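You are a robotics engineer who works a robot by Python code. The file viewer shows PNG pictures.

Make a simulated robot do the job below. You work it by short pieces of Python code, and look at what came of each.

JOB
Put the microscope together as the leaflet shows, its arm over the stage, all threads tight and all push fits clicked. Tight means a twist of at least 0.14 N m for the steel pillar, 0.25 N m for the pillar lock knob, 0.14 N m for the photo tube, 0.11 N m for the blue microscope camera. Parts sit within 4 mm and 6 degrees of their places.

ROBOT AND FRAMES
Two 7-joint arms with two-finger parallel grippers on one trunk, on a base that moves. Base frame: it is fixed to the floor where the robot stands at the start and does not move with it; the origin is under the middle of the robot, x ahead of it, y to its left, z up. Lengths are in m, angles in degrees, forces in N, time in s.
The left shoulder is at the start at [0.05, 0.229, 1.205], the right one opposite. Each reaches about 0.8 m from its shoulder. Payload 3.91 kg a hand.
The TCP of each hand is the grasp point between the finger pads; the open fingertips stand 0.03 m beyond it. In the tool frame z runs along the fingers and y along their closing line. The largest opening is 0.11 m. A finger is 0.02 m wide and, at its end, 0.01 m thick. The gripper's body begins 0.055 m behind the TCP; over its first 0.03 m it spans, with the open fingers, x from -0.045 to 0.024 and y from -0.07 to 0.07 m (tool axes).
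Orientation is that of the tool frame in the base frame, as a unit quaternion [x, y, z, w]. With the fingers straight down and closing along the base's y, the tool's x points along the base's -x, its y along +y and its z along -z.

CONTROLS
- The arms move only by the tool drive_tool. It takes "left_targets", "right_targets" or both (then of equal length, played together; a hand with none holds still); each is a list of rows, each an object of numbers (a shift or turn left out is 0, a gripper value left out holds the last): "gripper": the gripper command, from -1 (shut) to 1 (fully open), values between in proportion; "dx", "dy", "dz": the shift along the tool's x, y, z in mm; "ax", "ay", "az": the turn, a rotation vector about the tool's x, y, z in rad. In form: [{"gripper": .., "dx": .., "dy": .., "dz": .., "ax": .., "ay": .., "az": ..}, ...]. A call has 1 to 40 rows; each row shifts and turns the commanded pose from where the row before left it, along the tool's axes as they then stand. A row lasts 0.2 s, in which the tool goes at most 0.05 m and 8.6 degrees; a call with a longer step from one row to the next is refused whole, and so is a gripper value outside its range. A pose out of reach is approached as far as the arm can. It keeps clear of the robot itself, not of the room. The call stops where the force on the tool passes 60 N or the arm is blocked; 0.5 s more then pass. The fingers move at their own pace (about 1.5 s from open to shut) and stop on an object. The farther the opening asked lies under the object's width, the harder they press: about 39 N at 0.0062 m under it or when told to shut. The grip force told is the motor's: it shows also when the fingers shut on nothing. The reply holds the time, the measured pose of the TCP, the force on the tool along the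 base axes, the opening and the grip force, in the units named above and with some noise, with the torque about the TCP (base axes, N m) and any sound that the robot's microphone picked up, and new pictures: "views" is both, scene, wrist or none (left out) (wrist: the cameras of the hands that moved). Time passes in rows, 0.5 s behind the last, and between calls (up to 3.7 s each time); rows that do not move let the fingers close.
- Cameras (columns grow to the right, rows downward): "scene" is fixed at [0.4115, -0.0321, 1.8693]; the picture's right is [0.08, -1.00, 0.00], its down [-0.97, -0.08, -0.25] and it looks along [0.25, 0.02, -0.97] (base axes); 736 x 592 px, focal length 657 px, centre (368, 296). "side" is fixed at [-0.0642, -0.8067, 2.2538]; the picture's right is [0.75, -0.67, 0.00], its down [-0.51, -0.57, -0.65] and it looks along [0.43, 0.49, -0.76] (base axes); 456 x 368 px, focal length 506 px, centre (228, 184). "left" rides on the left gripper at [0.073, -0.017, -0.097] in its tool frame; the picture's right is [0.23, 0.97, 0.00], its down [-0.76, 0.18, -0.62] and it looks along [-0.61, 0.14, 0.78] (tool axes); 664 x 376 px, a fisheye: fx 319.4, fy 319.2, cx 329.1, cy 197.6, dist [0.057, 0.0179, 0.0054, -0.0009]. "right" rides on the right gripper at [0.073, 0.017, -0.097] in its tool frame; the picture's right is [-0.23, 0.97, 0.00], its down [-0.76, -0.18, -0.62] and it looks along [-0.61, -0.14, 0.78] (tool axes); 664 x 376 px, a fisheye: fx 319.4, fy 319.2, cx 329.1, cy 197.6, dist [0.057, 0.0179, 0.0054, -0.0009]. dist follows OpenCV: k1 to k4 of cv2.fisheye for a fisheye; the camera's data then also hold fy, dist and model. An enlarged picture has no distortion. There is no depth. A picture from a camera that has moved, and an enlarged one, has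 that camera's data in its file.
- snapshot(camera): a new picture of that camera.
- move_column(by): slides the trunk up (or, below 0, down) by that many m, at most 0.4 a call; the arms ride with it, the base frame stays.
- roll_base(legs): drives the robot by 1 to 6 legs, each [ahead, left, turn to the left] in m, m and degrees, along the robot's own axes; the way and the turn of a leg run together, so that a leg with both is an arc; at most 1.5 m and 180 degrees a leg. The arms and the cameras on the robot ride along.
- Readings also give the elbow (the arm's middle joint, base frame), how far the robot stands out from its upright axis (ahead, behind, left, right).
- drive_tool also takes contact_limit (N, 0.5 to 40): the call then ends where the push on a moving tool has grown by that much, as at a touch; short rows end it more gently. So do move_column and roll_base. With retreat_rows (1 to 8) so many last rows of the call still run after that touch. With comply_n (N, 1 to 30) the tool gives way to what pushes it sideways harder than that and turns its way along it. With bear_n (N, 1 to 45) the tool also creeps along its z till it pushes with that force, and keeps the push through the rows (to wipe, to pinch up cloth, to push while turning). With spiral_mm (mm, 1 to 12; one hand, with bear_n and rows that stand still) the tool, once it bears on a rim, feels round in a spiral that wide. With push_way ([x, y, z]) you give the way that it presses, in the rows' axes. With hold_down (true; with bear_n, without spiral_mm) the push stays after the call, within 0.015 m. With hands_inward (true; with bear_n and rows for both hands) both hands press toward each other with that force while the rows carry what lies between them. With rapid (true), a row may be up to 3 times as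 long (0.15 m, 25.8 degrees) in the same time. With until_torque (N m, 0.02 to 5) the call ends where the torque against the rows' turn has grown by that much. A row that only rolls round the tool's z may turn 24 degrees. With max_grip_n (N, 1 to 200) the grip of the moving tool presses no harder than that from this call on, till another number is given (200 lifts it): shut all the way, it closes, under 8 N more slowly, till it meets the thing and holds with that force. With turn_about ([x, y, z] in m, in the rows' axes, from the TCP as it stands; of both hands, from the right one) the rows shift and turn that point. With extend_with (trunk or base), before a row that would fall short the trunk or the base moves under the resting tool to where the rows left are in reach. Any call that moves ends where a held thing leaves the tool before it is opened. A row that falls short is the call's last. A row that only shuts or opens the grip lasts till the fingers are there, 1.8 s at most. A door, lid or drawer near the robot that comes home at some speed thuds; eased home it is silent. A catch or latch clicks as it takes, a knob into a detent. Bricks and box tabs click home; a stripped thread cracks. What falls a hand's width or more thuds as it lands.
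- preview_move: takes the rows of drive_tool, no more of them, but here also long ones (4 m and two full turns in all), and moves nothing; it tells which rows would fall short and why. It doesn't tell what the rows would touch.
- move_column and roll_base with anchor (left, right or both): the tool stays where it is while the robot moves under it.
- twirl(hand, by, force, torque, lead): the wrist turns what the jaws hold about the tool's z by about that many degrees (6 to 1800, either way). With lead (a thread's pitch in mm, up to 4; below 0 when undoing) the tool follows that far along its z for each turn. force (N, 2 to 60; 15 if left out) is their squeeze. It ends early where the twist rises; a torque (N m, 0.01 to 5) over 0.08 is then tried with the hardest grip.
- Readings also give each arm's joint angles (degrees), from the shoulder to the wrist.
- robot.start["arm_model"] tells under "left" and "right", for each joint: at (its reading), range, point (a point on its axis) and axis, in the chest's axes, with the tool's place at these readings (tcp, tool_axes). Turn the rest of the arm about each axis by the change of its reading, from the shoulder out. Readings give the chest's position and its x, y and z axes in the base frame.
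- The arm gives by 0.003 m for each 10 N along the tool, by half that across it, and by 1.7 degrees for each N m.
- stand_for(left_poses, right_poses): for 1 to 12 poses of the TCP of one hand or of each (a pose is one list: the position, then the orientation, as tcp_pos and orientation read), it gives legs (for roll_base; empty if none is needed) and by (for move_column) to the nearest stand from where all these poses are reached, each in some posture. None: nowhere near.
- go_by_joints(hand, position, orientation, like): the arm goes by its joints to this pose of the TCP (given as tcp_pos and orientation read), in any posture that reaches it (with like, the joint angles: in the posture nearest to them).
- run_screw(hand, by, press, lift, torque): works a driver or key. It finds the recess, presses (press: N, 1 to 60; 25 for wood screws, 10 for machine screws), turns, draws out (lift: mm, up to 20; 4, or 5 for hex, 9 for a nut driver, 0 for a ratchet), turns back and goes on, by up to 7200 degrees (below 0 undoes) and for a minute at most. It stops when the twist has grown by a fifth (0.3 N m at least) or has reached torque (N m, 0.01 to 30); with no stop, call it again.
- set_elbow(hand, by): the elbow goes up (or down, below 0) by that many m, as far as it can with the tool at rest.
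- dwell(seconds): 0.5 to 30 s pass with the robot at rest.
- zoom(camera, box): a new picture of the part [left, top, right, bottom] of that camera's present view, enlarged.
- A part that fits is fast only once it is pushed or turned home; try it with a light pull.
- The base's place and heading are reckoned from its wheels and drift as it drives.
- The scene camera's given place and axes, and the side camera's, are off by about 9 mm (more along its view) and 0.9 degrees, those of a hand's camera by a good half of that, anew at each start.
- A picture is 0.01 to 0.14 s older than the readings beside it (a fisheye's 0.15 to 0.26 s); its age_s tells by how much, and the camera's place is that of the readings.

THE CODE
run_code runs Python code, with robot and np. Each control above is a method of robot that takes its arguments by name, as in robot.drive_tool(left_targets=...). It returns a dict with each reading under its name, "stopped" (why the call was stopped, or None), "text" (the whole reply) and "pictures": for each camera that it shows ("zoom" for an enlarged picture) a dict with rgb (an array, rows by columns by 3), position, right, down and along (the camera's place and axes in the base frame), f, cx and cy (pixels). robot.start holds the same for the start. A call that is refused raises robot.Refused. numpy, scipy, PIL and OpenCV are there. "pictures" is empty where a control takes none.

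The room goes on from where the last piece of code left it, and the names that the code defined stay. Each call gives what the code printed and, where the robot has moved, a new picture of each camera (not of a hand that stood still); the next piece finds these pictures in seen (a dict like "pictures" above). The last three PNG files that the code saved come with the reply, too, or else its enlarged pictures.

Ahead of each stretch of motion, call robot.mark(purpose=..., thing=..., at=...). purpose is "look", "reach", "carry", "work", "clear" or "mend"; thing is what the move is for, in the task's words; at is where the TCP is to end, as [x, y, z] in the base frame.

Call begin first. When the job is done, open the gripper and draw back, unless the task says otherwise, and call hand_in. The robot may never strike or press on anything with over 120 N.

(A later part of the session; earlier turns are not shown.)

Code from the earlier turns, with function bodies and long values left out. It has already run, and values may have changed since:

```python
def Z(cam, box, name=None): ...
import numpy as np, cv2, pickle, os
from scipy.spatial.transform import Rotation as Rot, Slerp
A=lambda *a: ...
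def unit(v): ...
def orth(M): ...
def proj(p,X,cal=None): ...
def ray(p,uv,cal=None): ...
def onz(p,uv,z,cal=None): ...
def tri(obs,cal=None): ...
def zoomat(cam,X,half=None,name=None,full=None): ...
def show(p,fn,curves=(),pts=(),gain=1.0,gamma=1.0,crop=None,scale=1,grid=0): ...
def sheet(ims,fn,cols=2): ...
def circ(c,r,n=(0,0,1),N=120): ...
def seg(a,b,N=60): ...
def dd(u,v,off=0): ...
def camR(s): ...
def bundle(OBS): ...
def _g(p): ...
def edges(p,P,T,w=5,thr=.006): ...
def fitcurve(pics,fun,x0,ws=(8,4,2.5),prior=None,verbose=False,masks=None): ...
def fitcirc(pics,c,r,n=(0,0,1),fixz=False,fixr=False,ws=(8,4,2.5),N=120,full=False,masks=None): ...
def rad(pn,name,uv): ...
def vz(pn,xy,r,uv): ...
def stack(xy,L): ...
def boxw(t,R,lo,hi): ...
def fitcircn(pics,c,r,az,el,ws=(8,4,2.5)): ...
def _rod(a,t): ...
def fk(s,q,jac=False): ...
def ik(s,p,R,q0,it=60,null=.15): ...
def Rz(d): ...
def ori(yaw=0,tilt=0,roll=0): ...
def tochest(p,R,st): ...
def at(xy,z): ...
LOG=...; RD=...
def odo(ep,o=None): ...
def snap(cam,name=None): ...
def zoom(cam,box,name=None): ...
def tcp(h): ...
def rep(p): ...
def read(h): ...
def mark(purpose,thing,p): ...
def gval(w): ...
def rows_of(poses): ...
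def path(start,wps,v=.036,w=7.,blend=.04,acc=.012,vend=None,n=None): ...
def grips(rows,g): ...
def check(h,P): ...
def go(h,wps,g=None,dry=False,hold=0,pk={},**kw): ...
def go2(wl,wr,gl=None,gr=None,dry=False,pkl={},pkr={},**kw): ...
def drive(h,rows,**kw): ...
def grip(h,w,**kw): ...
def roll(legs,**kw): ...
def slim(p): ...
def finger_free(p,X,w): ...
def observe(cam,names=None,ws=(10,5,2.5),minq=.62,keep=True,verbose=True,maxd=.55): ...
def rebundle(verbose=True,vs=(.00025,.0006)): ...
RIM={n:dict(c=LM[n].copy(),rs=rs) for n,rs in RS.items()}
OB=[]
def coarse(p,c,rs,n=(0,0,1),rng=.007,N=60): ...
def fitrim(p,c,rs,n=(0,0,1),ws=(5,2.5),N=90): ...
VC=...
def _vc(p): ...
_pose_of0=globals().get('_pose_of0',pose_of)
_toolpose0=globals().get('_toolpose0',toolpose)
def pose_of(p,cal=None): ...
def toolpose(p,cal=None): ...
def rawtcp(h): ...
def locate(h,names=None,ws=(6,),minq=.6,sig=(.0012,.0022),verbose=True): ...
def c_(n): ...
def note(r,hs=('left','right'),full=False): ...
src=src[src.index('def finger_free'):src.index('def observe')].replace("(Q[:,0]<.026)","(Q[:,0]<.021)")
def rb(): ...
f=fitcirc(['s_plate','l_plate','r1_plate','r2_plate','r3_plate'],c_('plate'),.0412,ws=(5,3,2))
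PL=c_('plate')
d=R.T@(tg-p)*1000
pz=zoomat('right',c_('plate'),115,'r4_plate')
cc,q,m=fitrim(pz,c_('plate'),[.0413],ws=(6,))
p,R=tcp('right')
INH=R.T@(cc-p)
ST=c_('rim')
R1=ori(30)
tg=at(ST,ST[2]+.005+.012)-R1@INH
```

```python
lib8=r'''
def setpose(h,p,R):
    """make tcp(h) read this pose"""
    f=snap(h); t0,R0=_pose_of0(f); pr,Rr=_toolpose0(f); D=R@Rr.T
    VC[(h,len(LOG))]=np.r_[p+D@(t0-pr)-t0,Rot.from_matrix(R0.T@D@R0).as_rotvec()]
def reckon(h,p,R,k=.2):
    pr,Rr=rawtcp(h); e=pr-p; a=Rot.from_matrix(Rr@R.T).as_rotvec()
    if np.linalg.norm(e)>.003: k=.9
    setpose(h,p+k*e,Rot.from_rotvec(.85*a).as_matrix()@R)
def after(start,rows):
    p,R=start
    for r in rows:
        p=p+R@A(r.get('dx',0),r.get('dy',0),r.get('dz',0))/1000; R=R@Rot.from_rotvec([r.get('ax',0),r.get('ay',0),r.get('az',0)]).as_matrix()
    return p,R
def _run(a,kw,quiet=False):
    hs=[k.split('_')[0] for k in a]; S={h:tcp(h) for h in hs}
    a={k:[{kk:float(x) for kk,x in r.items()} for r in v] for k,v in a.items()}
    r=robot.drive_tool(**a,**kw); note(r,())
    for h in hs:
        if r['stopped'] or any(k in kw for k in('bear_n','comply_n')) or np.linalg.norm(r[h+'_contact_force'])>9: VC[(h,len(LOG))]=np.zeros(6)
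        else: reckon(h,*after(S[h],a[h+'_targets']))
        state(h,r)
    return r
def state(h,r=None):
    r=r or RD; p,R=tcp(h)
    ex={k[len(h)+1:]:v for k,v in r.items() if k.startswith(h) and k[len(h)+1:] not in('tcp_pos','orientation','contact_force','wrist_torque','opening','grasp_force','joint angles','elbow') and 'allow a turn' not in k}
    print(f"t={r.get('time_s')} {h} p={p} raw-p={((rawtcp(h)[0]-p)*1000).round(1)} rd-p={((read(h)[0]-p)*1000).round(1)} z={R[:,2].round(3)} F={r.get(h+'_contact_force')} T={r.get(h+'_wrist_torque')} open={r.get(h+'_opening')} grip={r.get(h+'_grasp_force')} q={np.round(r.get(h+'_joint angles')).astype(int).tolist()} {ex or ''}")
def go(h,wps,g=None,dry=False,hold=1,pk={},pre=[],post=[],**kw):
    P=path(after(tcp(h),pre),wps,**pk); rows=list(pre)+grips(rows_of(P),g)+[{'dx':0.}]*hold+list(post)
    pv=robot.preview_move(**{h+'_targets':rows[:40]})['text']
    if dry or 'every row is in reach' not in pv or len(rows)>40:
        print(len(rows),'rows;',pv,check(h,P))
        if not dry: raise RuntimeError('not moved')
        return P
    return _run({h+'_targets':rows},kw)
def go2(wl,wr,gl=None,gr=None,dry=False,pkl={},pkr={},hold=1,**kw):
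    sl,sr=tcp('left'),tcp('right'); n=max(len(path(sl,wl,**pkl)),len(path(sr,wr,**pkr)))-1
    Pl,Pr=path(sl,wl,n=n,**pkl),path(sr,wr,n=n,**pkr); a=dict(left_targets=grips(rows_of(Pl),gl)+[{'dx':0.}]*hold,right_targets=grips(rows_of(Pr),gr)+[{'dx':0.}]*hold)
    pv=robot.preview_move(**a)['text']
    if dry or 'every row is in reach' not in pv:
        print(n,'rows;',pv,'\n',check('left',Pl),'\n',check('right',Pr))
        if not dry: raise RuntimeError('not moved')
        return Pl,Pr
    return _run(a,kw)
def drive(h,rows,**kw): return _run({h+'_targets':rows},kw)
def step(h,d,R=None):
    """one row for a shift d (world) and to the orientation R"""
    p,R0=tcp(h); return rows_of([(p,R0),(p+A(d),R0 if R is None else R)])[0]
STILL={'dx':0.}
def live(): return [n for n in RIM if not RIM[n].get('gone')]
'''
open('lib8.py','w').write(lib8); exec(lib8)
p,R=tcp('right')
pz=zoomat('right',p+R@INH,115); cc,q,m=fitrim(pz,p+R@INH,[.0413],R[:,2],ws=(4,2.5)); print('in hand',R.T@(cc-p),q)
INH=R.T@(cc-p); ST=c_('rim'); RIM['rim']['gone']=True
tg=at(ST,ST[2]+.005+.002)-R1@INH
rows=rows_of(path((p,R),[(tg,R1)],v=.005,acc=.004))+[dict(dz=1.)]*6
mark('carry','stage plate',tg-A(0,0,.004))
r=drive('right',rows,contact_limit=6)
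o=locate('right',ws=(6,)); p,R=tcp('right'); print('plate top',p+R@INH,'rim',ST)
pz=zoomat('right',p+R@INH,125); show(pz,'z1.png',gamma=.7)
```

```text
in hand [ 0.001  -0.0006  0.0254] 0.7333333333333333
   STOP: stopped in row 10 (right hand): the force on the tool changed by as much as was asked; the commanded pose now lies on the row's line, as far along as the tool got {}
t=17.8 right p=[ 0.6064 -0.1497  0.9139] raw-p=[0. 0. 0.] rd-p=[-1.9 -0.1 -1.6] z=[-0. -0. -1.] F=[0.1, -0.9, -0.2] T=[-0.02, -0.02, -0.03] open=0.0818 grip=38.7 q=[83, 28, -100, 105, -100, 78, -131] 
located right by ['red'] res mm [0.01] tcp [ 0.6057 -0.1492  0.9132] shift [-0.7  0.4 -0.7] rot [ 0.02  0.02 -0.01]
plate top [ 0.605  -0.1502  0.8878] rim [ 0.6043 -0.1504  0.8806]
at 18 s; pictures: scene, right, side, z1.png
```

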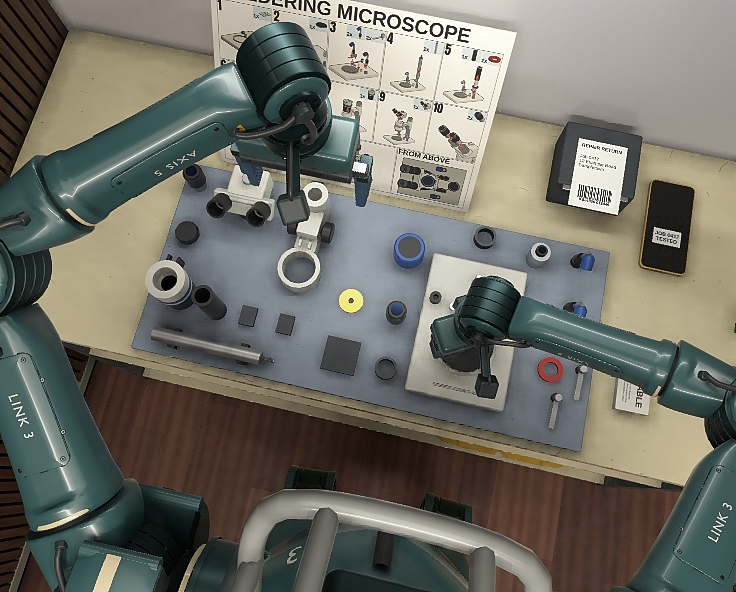

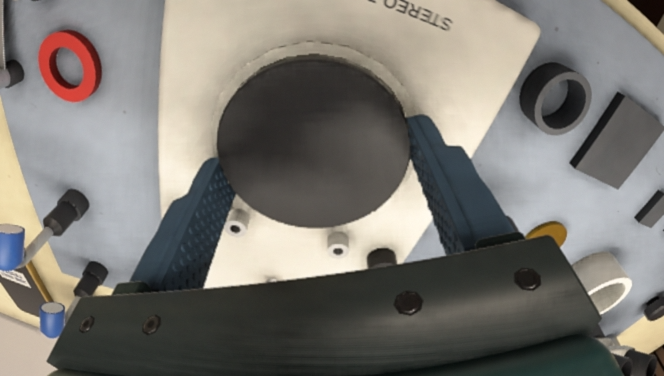

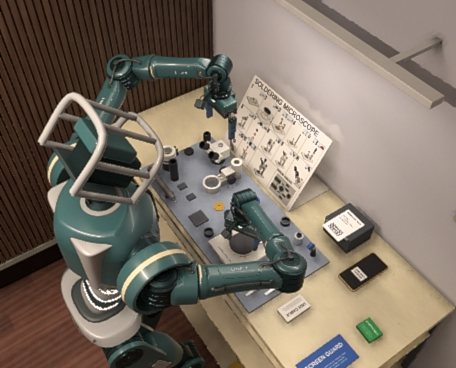

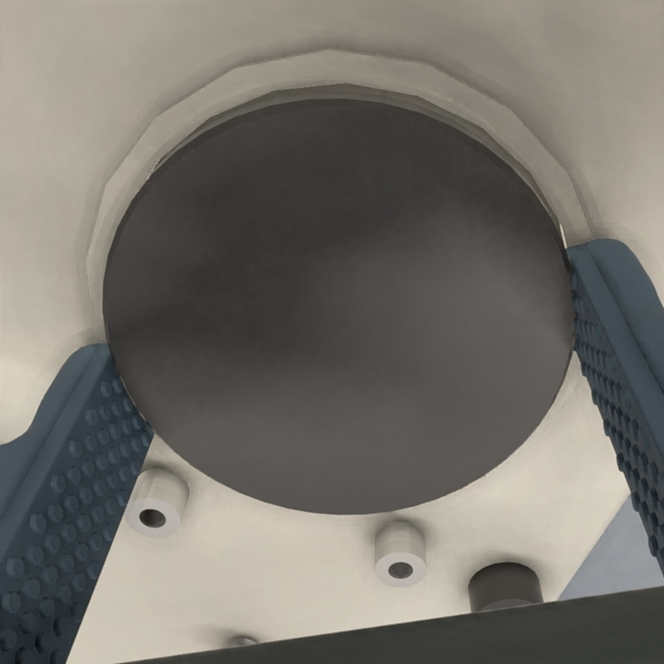

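```python
print(r['text']); print(rows)
print({n:(np.round((v[1]-c_(n))*1000,1),round(v[2],2)) for n,v in o.items()})
o=observe('right',ws=(10,),keep=False)
o2=observe('scene',['stud','sockLL','sockLR','sockCL','sockCR','red','washer'],ws=(6,),keep=False)
```

```text
time_s: 17.8
left_tcp_pos: [0.7085, 0.0674, 1.2077]
left_orientation: [0.063, 0.998, 0.001, 0.0]
left_contact_force: [-0.2, 0.2, -0.3]
left_wrist_torque: [0.03, 0.02, -0.01]
left_opening: 0.1103
left_grasp_force: 0.1
left_joint angles: [118.3, 32.4, -96.3, 84.2, -67.0, 101.3, -127.2]
left_elbow: [0.5451, 0.3105, 1.3305]
right_tcp_pos: [0.6058, -0.1522, 0.9123]
right_orientation: [-0.187, 0.982, 0.0, -0.001]
right_contact_force: [0.1, -0.9, -0.2]
right_wrist_torque: [-0.02, -0.02, -0.03]
right_opening: 0.0818
right_grasp_force: 38.7
right_joint angles: [83.2, 28.0, -100.5, 104.8, -99.5, 78.4, -130.6]
right_elbow: [0.4919, -0.4235, 1.1678]
right joints allow a turn about the tool's z of: [320.0, -40.0]
trunk travel left (down, up): [-0.424, 0.079]
robot x, y, heading: [0.214, -0.0211, -7.4]
stands out: [0.53, 0.295, 0.444, 0.417]
chest position: [0.2101, -0.0264, 1.2036]
chest axes: [[0.9919, -0.1269, 0.0001], [0.1269, 0.9919, 0.0], [-0.0001, 0.0, 1.0]]
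stops so far: 1
stopped in row 10 (right hand): the force on the tool changed by as much as was asked; the commanded pose now lies on the row's line, as far along as the tool got
[{'dx': -0.03026906676482286, 'dy': 0.005355897190828691, 'dz': 1.2128068207967575, 'ax': -6.477120987747795e-05, 'ay': -0.0005011511817569065, 'az': 0.0005655077559299849}, {'dx': -0.08434557343452014, 'dy': 0.015056505147994366, 'dz': 3.449164254342817, 'ax': -0.00018420387186958082, 'ay': -0.0014252318004599881, 'az': 0.0016082564832688095}, {'dx': -0.07940581814371749, 'dy': 0.014552821662221976, 'dz': 3.4492836733107537, 'ax': -0.00018420387186958182, 'ay': -0.001425231800459994, 'az': 0.0016082564832687908}, {'dx': -0.026184569982060382, 'dy': 0.004937267342402686, 'dz': 1.2129036558171948, 'ax': -6.477120987746267e-05, 'ay': -0.0005011511817568455, 'az': 0.0005655077559300359}, {'dz': 1.0}, {'dz': 1.0}, {'dz': 1.0}, {'dz': 1.0}, {'dz': 1.0}, {'dz': 1.0}]
{'sockCL': (array([1. , 0.7, 0. ]), np.float64(0.41)), 'sockCR': (array([1. , 0.4, 0. ]), np.float64(0.54)), 'cupA': (array([0.1, 0.3, 0. ]), np.float64(0.11)), 'red': (array([ 0.1, -0. ,  0. ]), np.float64(0.99))}
right sockCL(1.0,0.8;0.51)x sockCR(0.8,0.4;0.56)x cupA(0.3,1.6;0.71) red(0.0,-0.0;0.99)
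scene stud(-0.1,0.0;0.62) sockLL(-0.0,-0.0;0.91) sockLR(-0.3,2.7;0.25)x sockCL(-2.7,2.2;0.46)x sockCR(0.6,-2.4;0.21)x red(0.0,-0.0;1.00) washer(0.0,0.0;1.00)
at 18 s; pictures: 339_zoom.png, 340_zoom.png, 341_zoom.png
```

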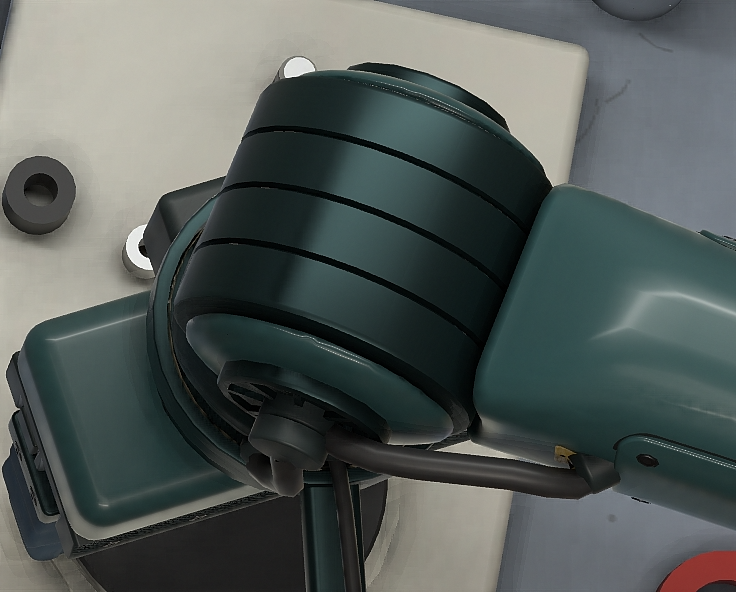

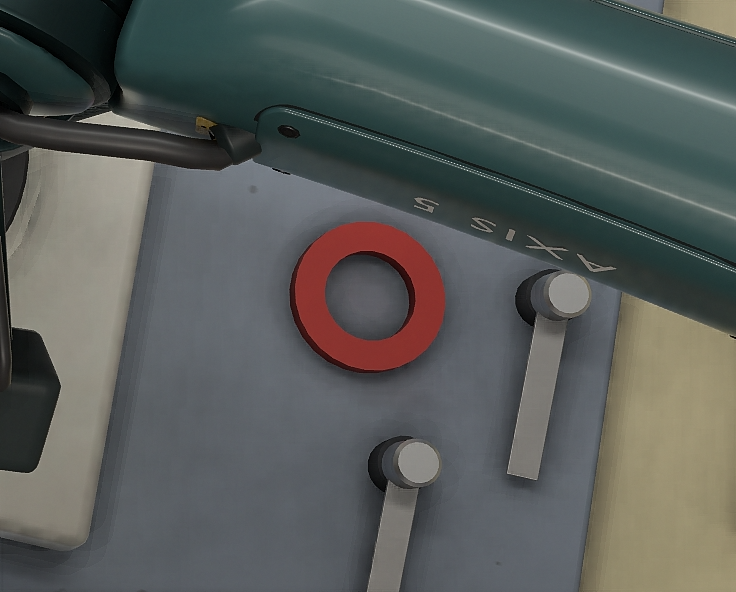

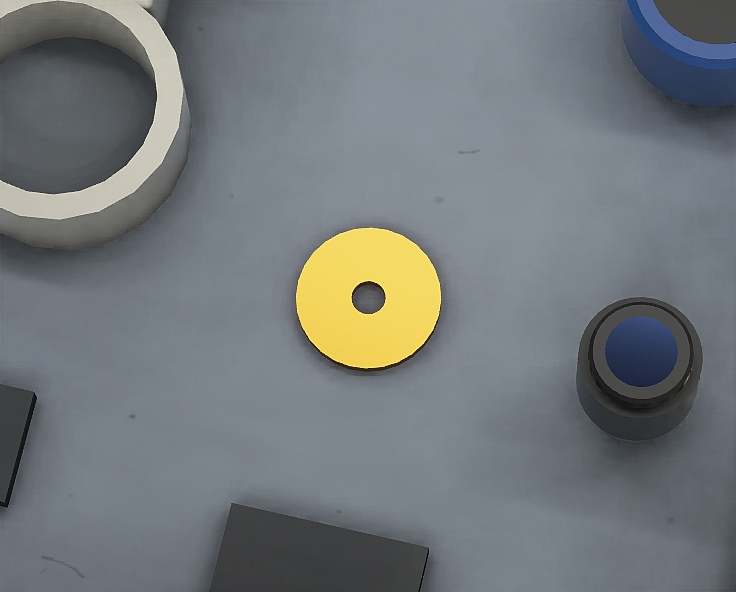

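```python
for n in('sockCL','sockCR'): pass
OB[:]=[o_ for o_ in OB if not(o_[0]['cam']=='right' and o_[0]['view']==len(LOG))]
mark('work','stage plate',A(.605,-.1495,.909))
r=drive('right',[STILL]*6,bear_n=8)
o=locate('right',ws=(8,),minq=.5); p,R=tcp('right'); print('plate top',p+R@INH,'rim',ST)
pz=zoomat('right',p+R@INH,125); cc,q,m=fitrim(pz,p+R@INH,[.0413],R[:,2],ws=(4,2.5)); print('in hand',R.T@(cc-p),q)
show(pz,'z1.png',[circ(ST,.0466),circ(ST,.0423)],gamma=.7)
```

```text
t=19.1 right p=[ 0.6064 -0.1497  0.9139] raw-p=[0. 0. 0.] rd-p=[-1.9 -0.  -1.6] z=[ 0.001  0.    -1.   ] F=[-0.4, -1.4, 6.5] T=[-0.01, 0.03, 0.02] open=0.0818 grip=38.9 q=[83, 28, -100, 105, -100, 78, -131] {'mean force': [-0.79, -1.47, 6.92]}
located right by ['sockCL', 'sockCR', 'cupA', 'red'] res mm [0.02 0.03 0.01 0.01] tcp [ 0.6057 -0.1498  0.9123] shift [-0.7 -0.1 -1.7] rot [-0.02  0.03  0.05]
plate top [ 0.605  -0.1507  0.8869] rim [ 0.6043 -0.1504  0.8806]
in hand [ 0.001  -0.0006  0.0254] 0.7
at 19 s; pictures: scene, side, z1.png
```

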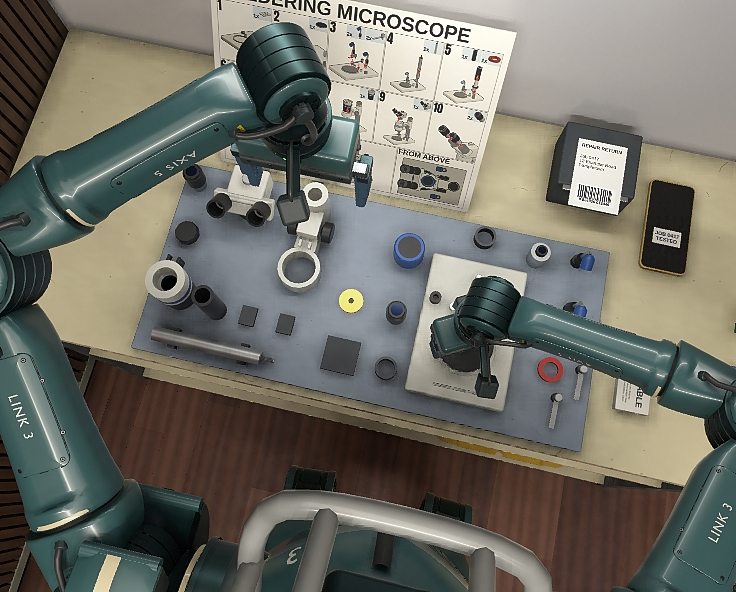

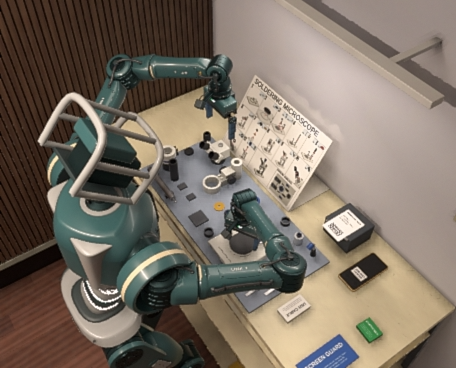

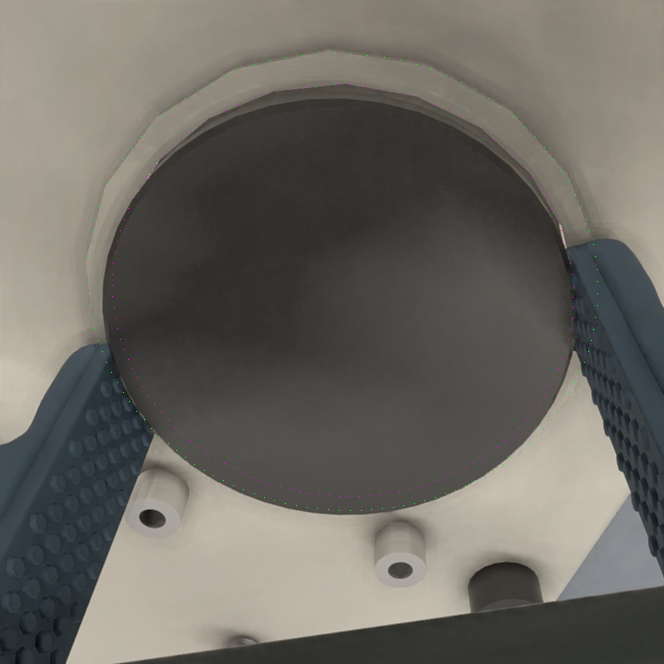

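```python
p,R=tcp('right'); e=ST-(p+R@INH); e[2]=0; d=R.T@e*1000; print(e,d)
r=drive('right',[dict(dz=-2.7),dict(dx=d[0],dy=d[1]),STILL]+[dict(dz=1.)]*5+[STILL]*2)
o=locate('right',ws=(8,),minq=.5); p,R=tcp('right'); print('plate top',p+R@INH,'rim',ST)
pz=zoomat('right',p+R@INH,125); cc,q,m=fitrim(pz,p+R@INH,[.0413],R[:,2],ws=(4,2.5)); print('in hand',R.T@(cc-p),q)
show(pz,'z1.png',[circ(ST,.0466),circ(ST,.0423)],gamma=.7)
```

```text
[-0.0007  0.0003  0.    ] [ 0.4856  0.5574 -0.0001]
t=21.2 right p=[ 0.6054 -0.1484  0.9123] raw-p=[0. 0. 0.] rd-p=[-0.6  0.6  1.3] z=[ 0.001  0.001 -1.   ] F=[0.9, -1.7, 10.4] T=[0.01, 0.05, 0.01] open=0.0818 grip=38.9 q=[83, 28, -100, 105, -100, 78, -130] {'mean force': [1.14, -1.62, 11.26]}
located right by ['sockCL', 'sockCR', 'cupA', 'red'] res mm [0.05 0.03 0.02 0.01] tcp [ 0.6059 -0.1488  0.9123] shift [ 0.5 -0.3  0. ] rot [-0.03 -0.02  0.06]
plate top [ 0.6052 -0.1497  0.8869] rim [ 0.6043 -0.1504  0.8806]
in hand [ 0.001  -0.0006  0.0254] 0.7111111111111111
at 21 s; pictures: scene, side, z1.png
```

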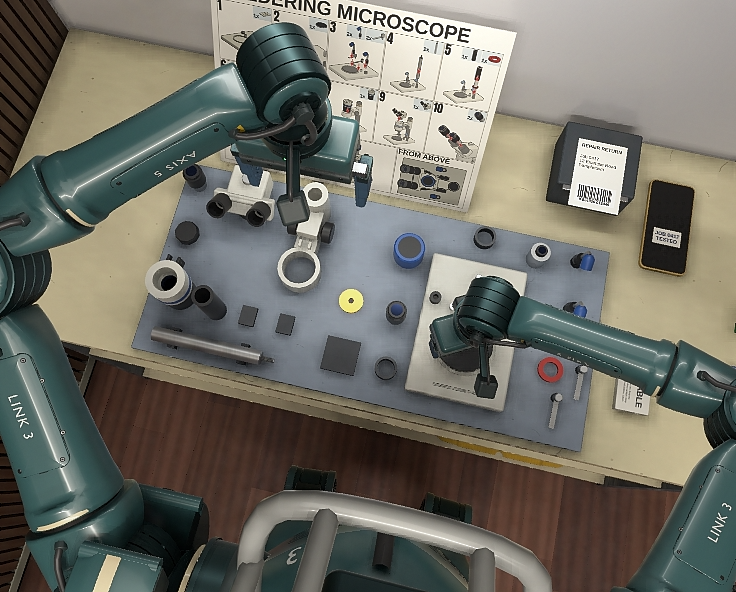

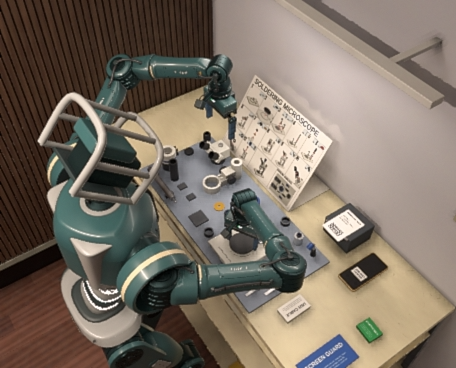

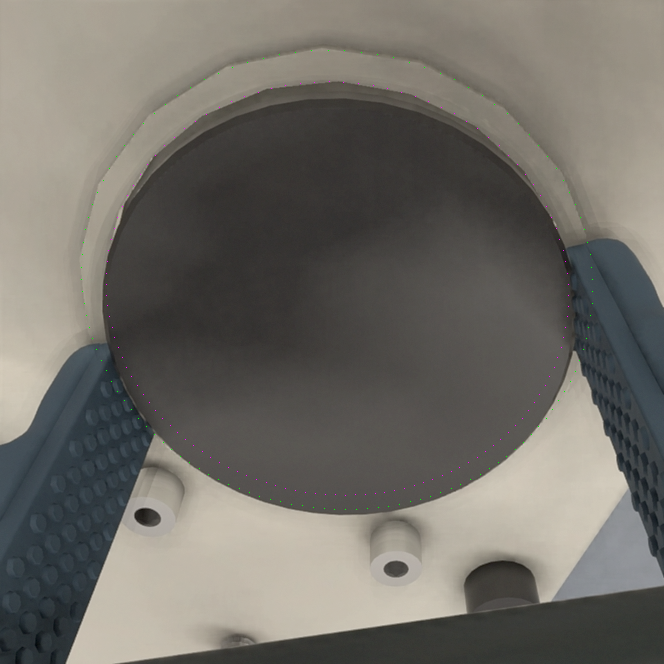

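```python
r=drive('right',[STILL]*4,bear_n=14,spiral_mm=3)
print(r['text'].split('\n')[-3:])
o=locate('right',ws=(8,),minq=.5); p,R=tcp('right'); print('plate top',p+R@INH,'rim',ST)
pz=zoomat('right',p+R@INH,125); cc,q,m=fitrim(pz,p+R@INH,[.0413],R[:,2],ws=(4,2.5)); print('in hand',R.T@(cc-p),q)
show(pz,'z1.png',[circ(ST,.0466),circ(ST,.0423)],gamma=.7)
```

```text
STOP: None {'the right tool went since the first touch': [0.0045, -0.0067, -0.0007]}
t=37.9 right p=[ 0.6103 -0.1547  0.9125] raw-p=[0. 0. 0.] rd-p=[-0.6 -0.3 -0.2] z=[-0.01   0.016 -1.   ] F=[-2.0, -0.9, 6.7] T=[-0.29, 0.0, -0.06] open=0.0818 grip=39.0 q=[82, 29, -99, 104, -99, 78, -130] {'mean force': [0.42, -0.73, 7.88]}
['chest position: [0.2095, -0.0263, 1.2036]', 'chest axes: [[0.9919, -0.1269, 0.0006], [0.1269, 0.9919, 0.0], [-0.0006, 0.0001, 1.0]]', 'stops so far: 1']
located right by ['sockCL', 'sockCR', 'washer', 'cupA', 'red'] res mm [0.09 0.04 0.03 0.03 0.01] tcp [ 0.6096 -0.1557  0.9116] shift [-0.7 -0.9 -1. ] rot [-0.03  0.02  0.03]
plate top [ 0.6086 -0.1562  0.8862] rim [ 0.6043 -0.1504  0.8806]
in hand [ 0.001  -0.0006  0.0254] 0.6111111111111112
at 38 s; pictures: scene, right, side, z1.png
```

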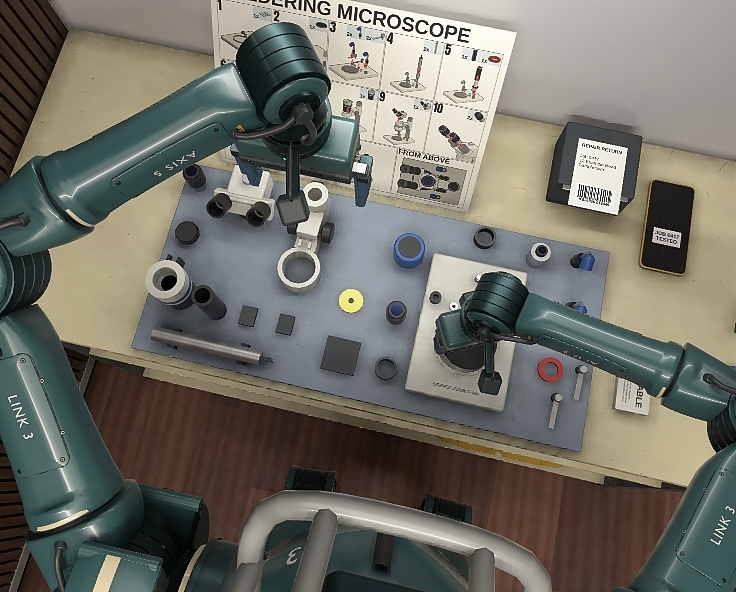

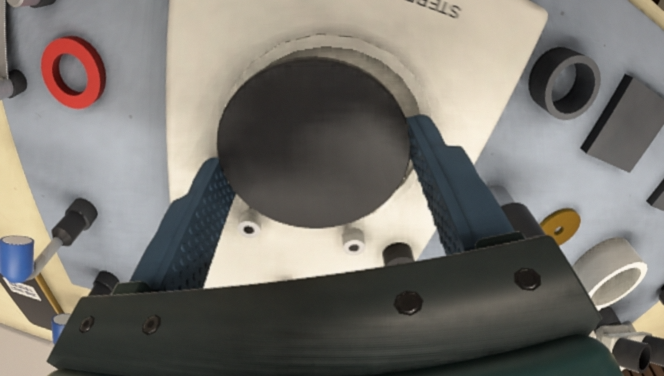

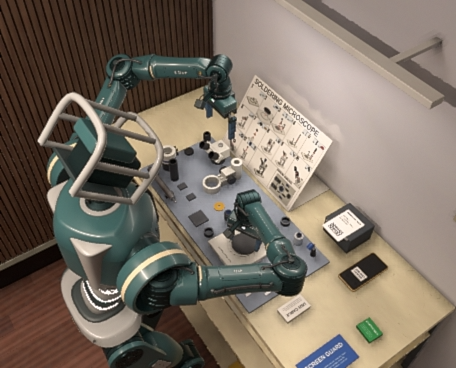

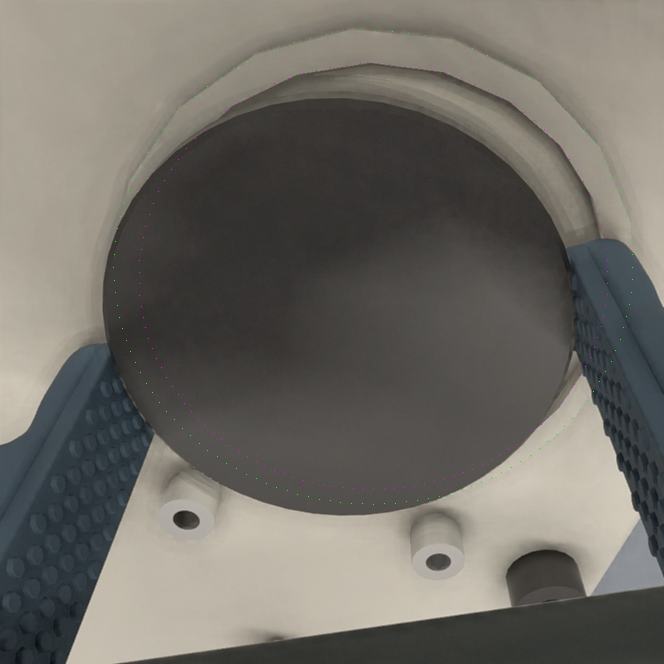

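```python
TIP=.0317
p,R=tcp('right'); tg=at(ST,0)-R1@INH; tg[2]=ST[2]+TIP+.0008
mark('mend','stage plate',tg)
up=p+A(0,0,.002)
rows=[dict(dz=-2.4)]+rows_of([(p,R),(up,R)])+rows_of(path((up,R),[(tg,R1)],v=.004,acc=.004))+[STILL]*2
r=drive('right',rows)
o=locate('right',ws=(8,),minq=.5); p,R=tcp('right'); print('plate top',p+R@INH,'rim',ST,'tip',p[2]-TIP, R[:,2])
pz=zoomat('right',p+R@INH,125); show(pz,'z1.png',[circ(ST,.0466),circ(ST,.0423)],gamma=.7)
```

```text
t=39.5 right p=[ 0.6101 -0.1532  0.9134] raw-p=[0. 0. 0.] rd-p=[-1.8  0.8 -0.6] z=[ 0.002  0.007 -1.   ] F=[2.9, -11.2, -0.8] T=[-0.14, 0.01, -0.02] open=0.0817 grip=39.4 q=[82, 29, -100, 104, -100, 79, -130] {'mean force': [3.34, -11.27, -0.14]}
located right by ['sockCL', 'sockCR', 'washer', 'cupA', 'red'] res mm [0.03 0.03 0.11 0.04 0.01] tcp [ 0.6097 -0.1548  0.912 ] shift [-0.4 -1.6 -1.5] rot [-0.05  0.02 -0.05]
plate top [ 0.609  -0.1555  0.8866] rim [ 0.6043 -0.1504  0.8806] tip 0.8802793625333413 [ 0.0019  0.0063 -1.    ]
at 40 s; pictures: scene, side, z1.png
```

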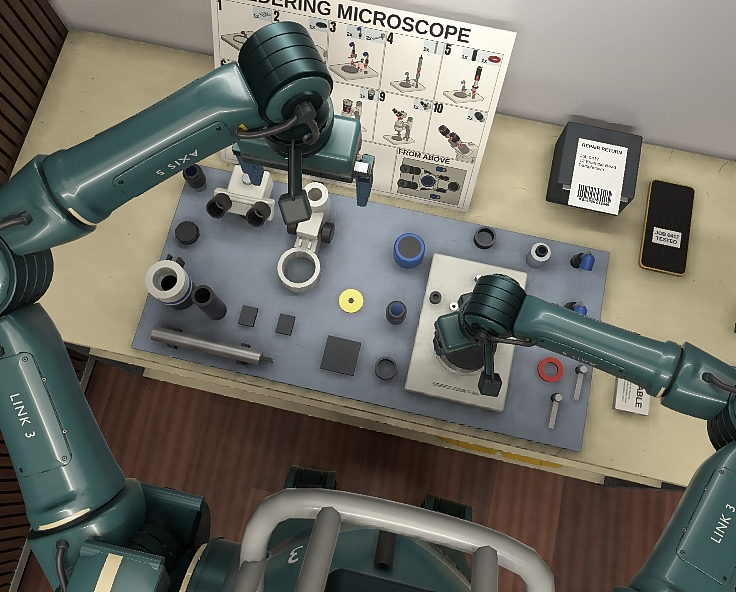

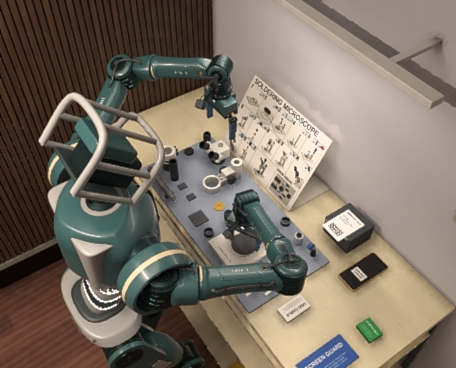

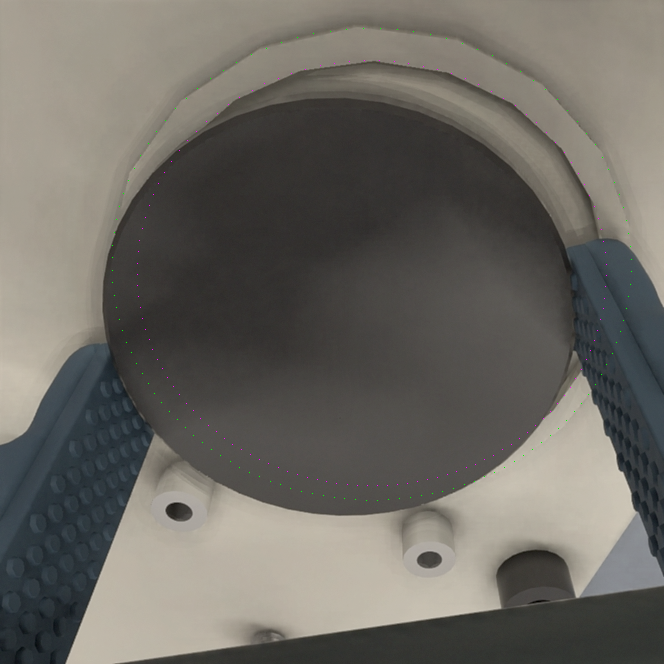

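```python
r=drive('right',[dict(dy=-1.5,dz=-1.),dict(dz=-2.),dict(dy=1.5),STILL,STILL])
o=locate('right',ws=(8,),minq=.5); p,R=tcp('right'); print('plate top',p+R@INH,'rim',ST,'tip',p[2]-TIP, R[:,2])
```

```text
t=40.6 right p=[ 0.6084 -0.1491  0.9162] raw-p=[-0.1  0.6  0.1] rd-p=[-2.5  1.8 -0.4] z=[ 0.002  0.014 -1.   ] F=[-0.2, -0.2, -0.6] T=[-0.04, 0.02, 0.02] open=0.0815 grip=39.0 q=[83, 29, -99, 105, -100, 79, -130] {'mean force': [-0.28, -0.41, -0.62]}
located right by ['sockLL', 'sockCL', 'sockCR', 'washer', 'cupA', 'red'] res mm [0.11 0.07 0.06 0.09 0.03 0.02] tcp [ 0.6072 -0.149   0.9159] shift [-1.1 -0.6 -0.5] rot [ 0.01  0.01 -0.04]
plate top [ 0.6065 -0.1495  0.8905] rim [ 0.6043 -0.1504  0.8806] tip 0.8841838649521107 [ 0.0023  0.016  -0.9999]
at 41 s; pictures: scene, right, side, 449_zoom.png, 450_zoom.png, 451_zoom.png
```

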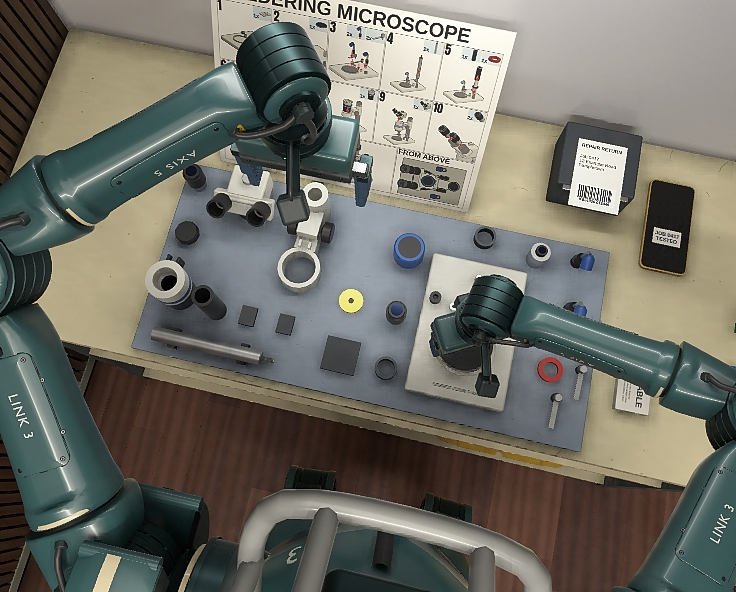

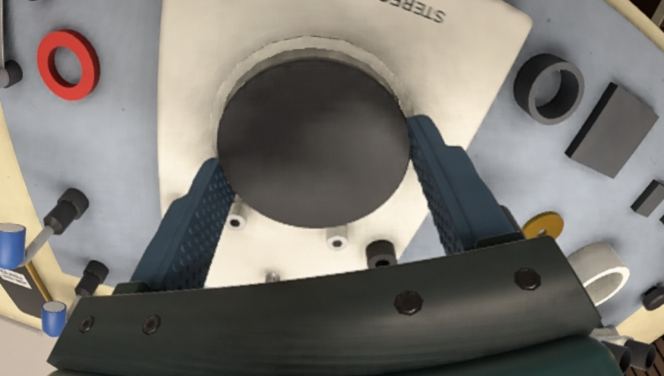

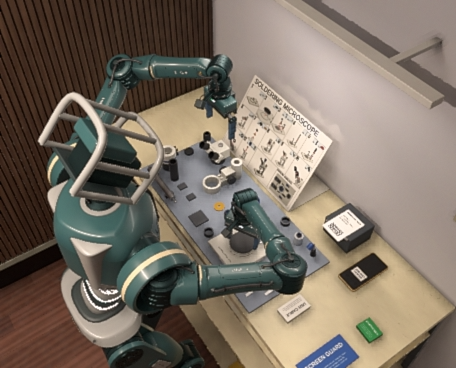

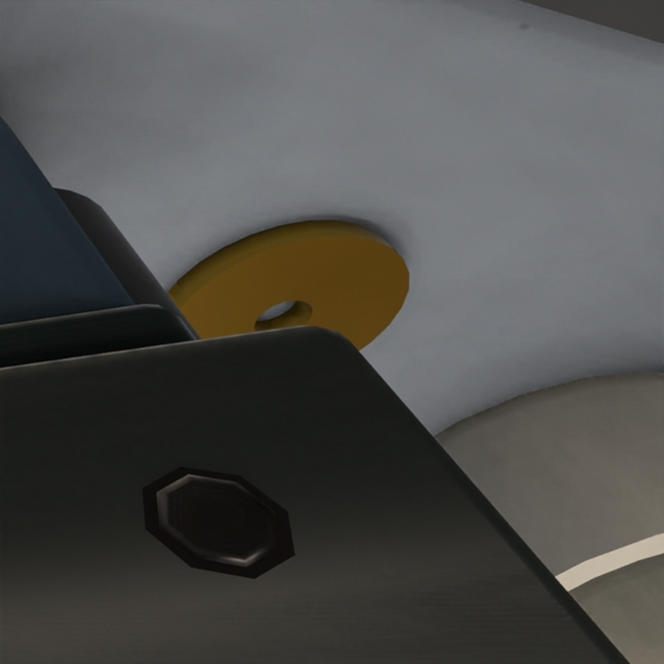

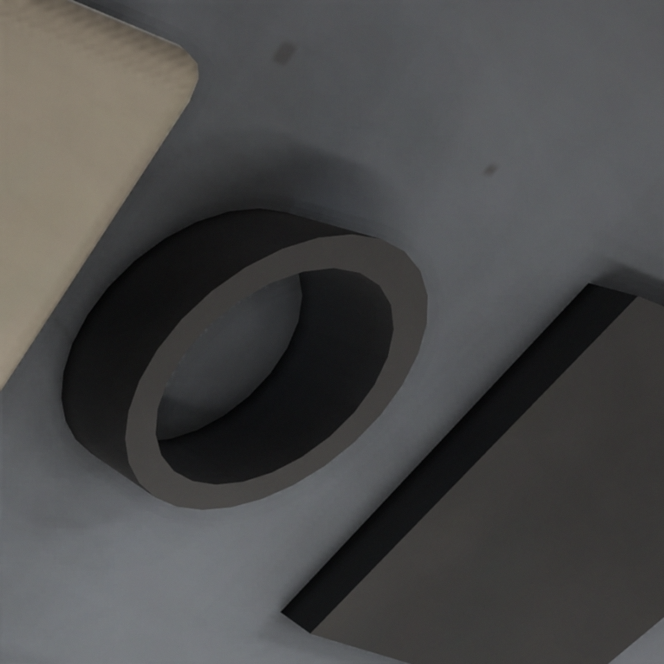

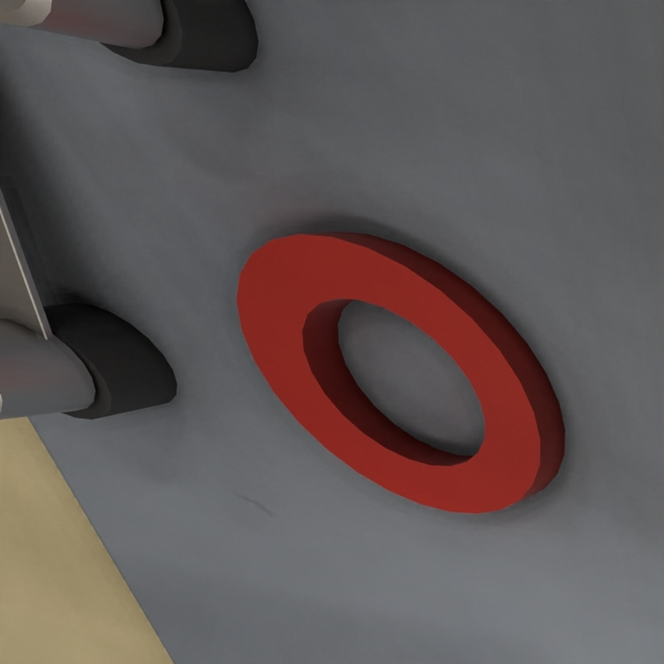

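```python
tg=at(ST,0)-R1@INH; tg[2]=ST[2]+TIP+.0012
r=go('right',[(tg,R1)],hold=2,pk=dict(v=.003,acc=.003))
o=locate('right',ws=(8,),minq=.5); p,R=tcp('right'); print('plate top',p+R@INH,'rim',ST,'tip',p[2]-TIP, R[:,2])
pz=zoomat('right',p+R@INH,125); show(pz,'z1.png',[circ(ST,.0466),circ(ST,.0423)],gamma=.7)
```

```text
t=41.7 right p=[ 0.6047 -0.1493  0.9137] raw-p=[-1.4  0.8  0.9] rd-p=[-1.6  1.8  1.2] z=[ 0.004  0.002 -1.   ] F=[-0.8, -0.1, -0.8] T=[0.01, -0.01, 0.0] open=0.0815 grip=38.9 q=[83, 28, -100, 105, -100, 79, -130] {'mean force': [0.34, 0.05, -1.0]}
located right by ['sockCL', 'sockCR', 'cupA', 'red'] res mm [0.11 0.06 0.02 0.03] tcp [ 0.6044 -0.1487  0.9139] shift [ 1.2 -0.3 -0.7] rot [-0.04 -0.01  0.1 ]
plate top [ 0.6038 -0.1496  0.8885] rim [ 0.6043 -0.1504  0.8806] tip 0.8822162515655608 [ 0.0046  0.0014 -1.    ]
at 42 s; pictures: scene, side, z1.png
```

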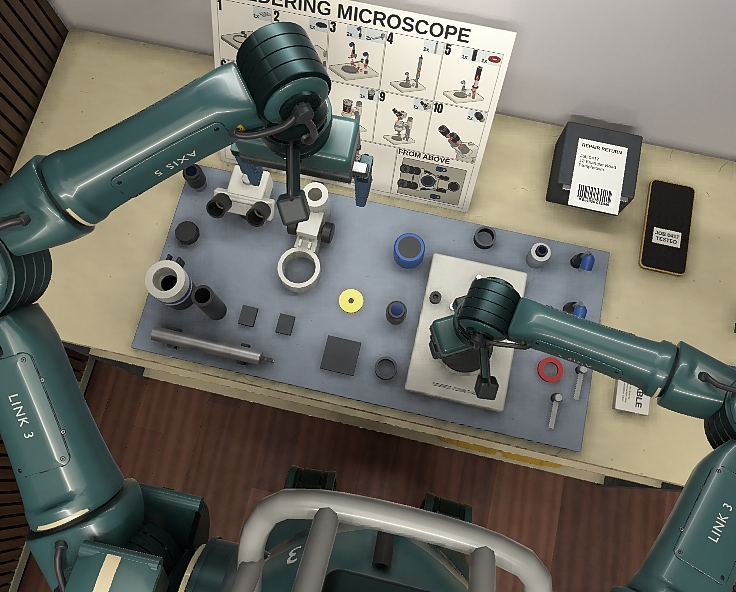

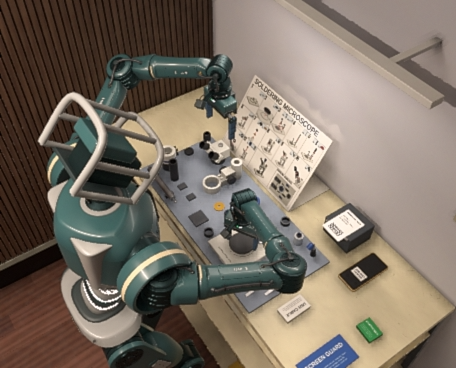

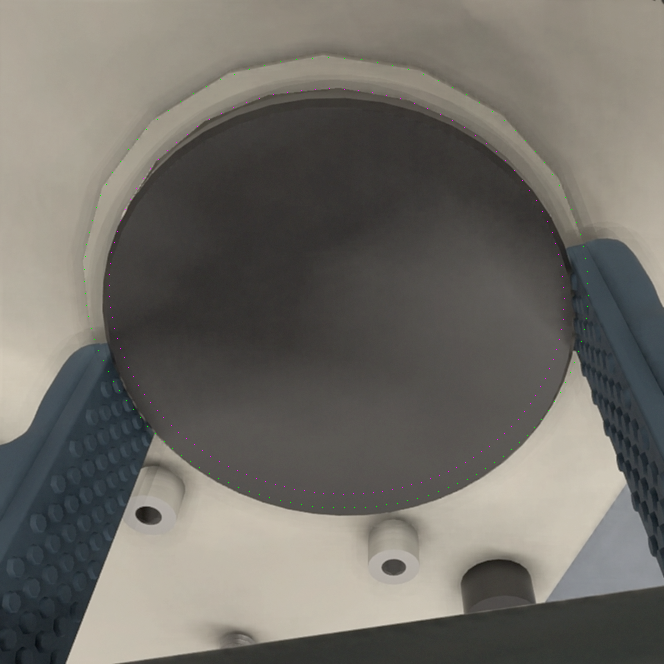

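```python
e=ST-(p+R@INH); e[2]=-.0012
r=drive('right',[step('right',e),STILL,STILL])
o=locate('right',ws=(8,),minq=.5); p,R=tcp('right'); print('plate top',p+R@INH,'rim',ST,'tip',p[2]-TIP, R[:,2])
e=ST-(p+R@INH); print(e)
if np.linalg.norm(e[:2])<.00045:
    mark('clear','stage plate',p+A(0,0,.012))
    r=drive('right',[dict(gripper=gval(.090)),dict(dz=-4),dict(dz=-6),STILL])
    o=locate('right',ws=(8,),minq=.5)
pz=zoomat('right',ST,125,'r_seat'); show(pz,'z1.png',[circ(ST,.0466),circ(ST,.0423)],gamma=.7)
```

```text
t=42.4 right p=[ 0.605  -0.1494  0.9127] raw-p=[ 0.4  0.5 -0.1] rd-p=[ 0.  -0.9  0.2] z=[ 0.003  0.003 -1.   ] F=[-0.3, 0.1, -0.3] T=[0.02, 0.0, -0.02] open=0.0815 grip=39.1 q=[82, 28, -100, 105, -100, 79, -131] {'mean force': [-0.06, -0.07, -0.38]}
located right by ['sockCL', 'sockCR', 'cupA', 'red'] res mm [0.06 0.05 0.02 0.01] tcp [ 0.6057 -0.1501  0.9127] shift [ 0.3 -1.3  0.1] rot [-0.06 -0.01  0.05]
plate top [ 0.605  -0.151   0.8873] rim [ 0.6043 -0.1504  0.8806] tip 0.8809830639546693 [ 0.0033  0.0021 -1.    ]
[-0.0007  0.0006 -0.0067]
at 42 s; pictures: scene, side, z1.png
```

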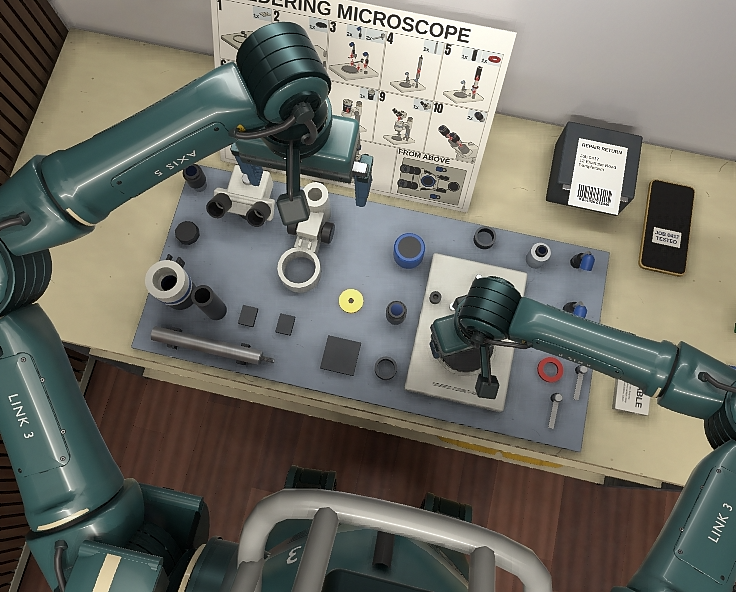

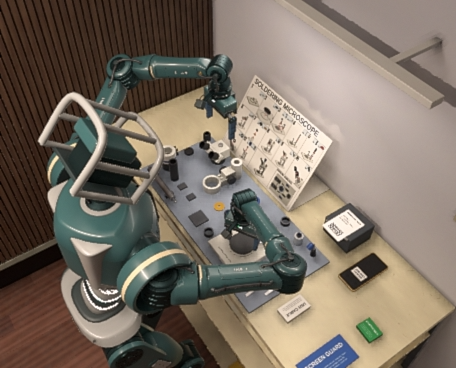

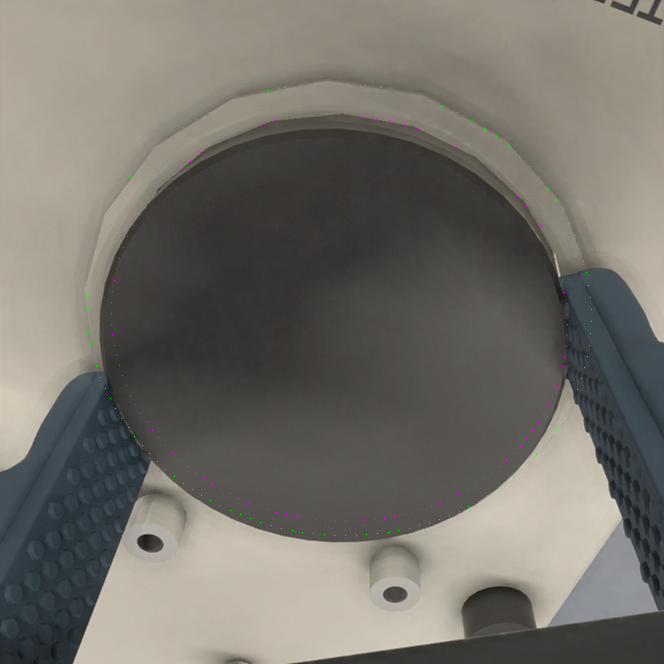

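```python
e[2]=0
r=drive('right',[step('right',e*.9),STILL,STILL,STILL])
o=locate('right',ws=(8,),minq=.5); p,R=tcp('right'); print('plate top',p+R@INH,'rim',ST,'tip',p[2]-TIP, R[:,2])
e=ST-(p+R@INH); print(e)
if np.linalg.norm(e[:2])<.0007:
    mark('clear','stage plate',p+A(0,0,.012))
    r=drive('right',[dict(gripper=gval(.090)),dict(dz=-4),dict(dz=-6),STILL])
    o=locate('right',ws=(8,),minq=.5)
pz=zoomat('right',ST,125,'r_seat'); show(pz,'z1.png',[circ(ST,.0466),circ(ST,.0423)],gamma=.7)
```

```text
t=43.3 right p=[ 0.6047 -0.1497  0.9126] raw-p=[-1.3 -0.3 -0.2] rd-p=[-0.7  0.2  0.5] z=[ 0.003  0.001 -1.   ] F=[0.2, 0.0, -0.4] T=[0.0, -0.04, -0.02] open=0.0815 grip=38.5 q=[82, 28, -100, 105, -100, 79, -131] {'mean force': [0.07, -0.28, -0.51]}
located right by ['sockCL', 'sockCR', 'cupA', 'red'] res mm [0.1  0.03 0.02 0.02] tcp [ 0.6045 -0.1499  0.9124] shift [ 1.2  0.  -0. ] rot [ 0.04 -0.03  0.03]
plate top [ 0.6039 -0.1508  0.887 ] rim [ 0.6043 -0.1504  0.8806] tip 0.8807483315165271 [ 0.0039  0.0013 -1.    ]
[ 0.0004  0.0004 -0.0065]
t=44.5 right p=[ 0.6046 -0.1498  0.9225] raw-p=[0.7 0.3 0.4] rd-p=[-1.  1. -0.] z=[ 0.005 -0.005 -1.   ] F=[-0.6, -0.4, 0.4] T=[0.01, -0.01, 0.0] open=0.0894 grip=0.0 q=[84, 28, -99, 106, -99, 80, -130] 
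locate: nothing seen {'sockLL': np.float64(0.48), 'sockCL': np.float64(0.41), 'sockCR': np.float64(0.42), 'cupA': np.float64(0.34), 'red': np.float64(0.45)}
at 45 s; pictures: scene, right, side, z1.png
```

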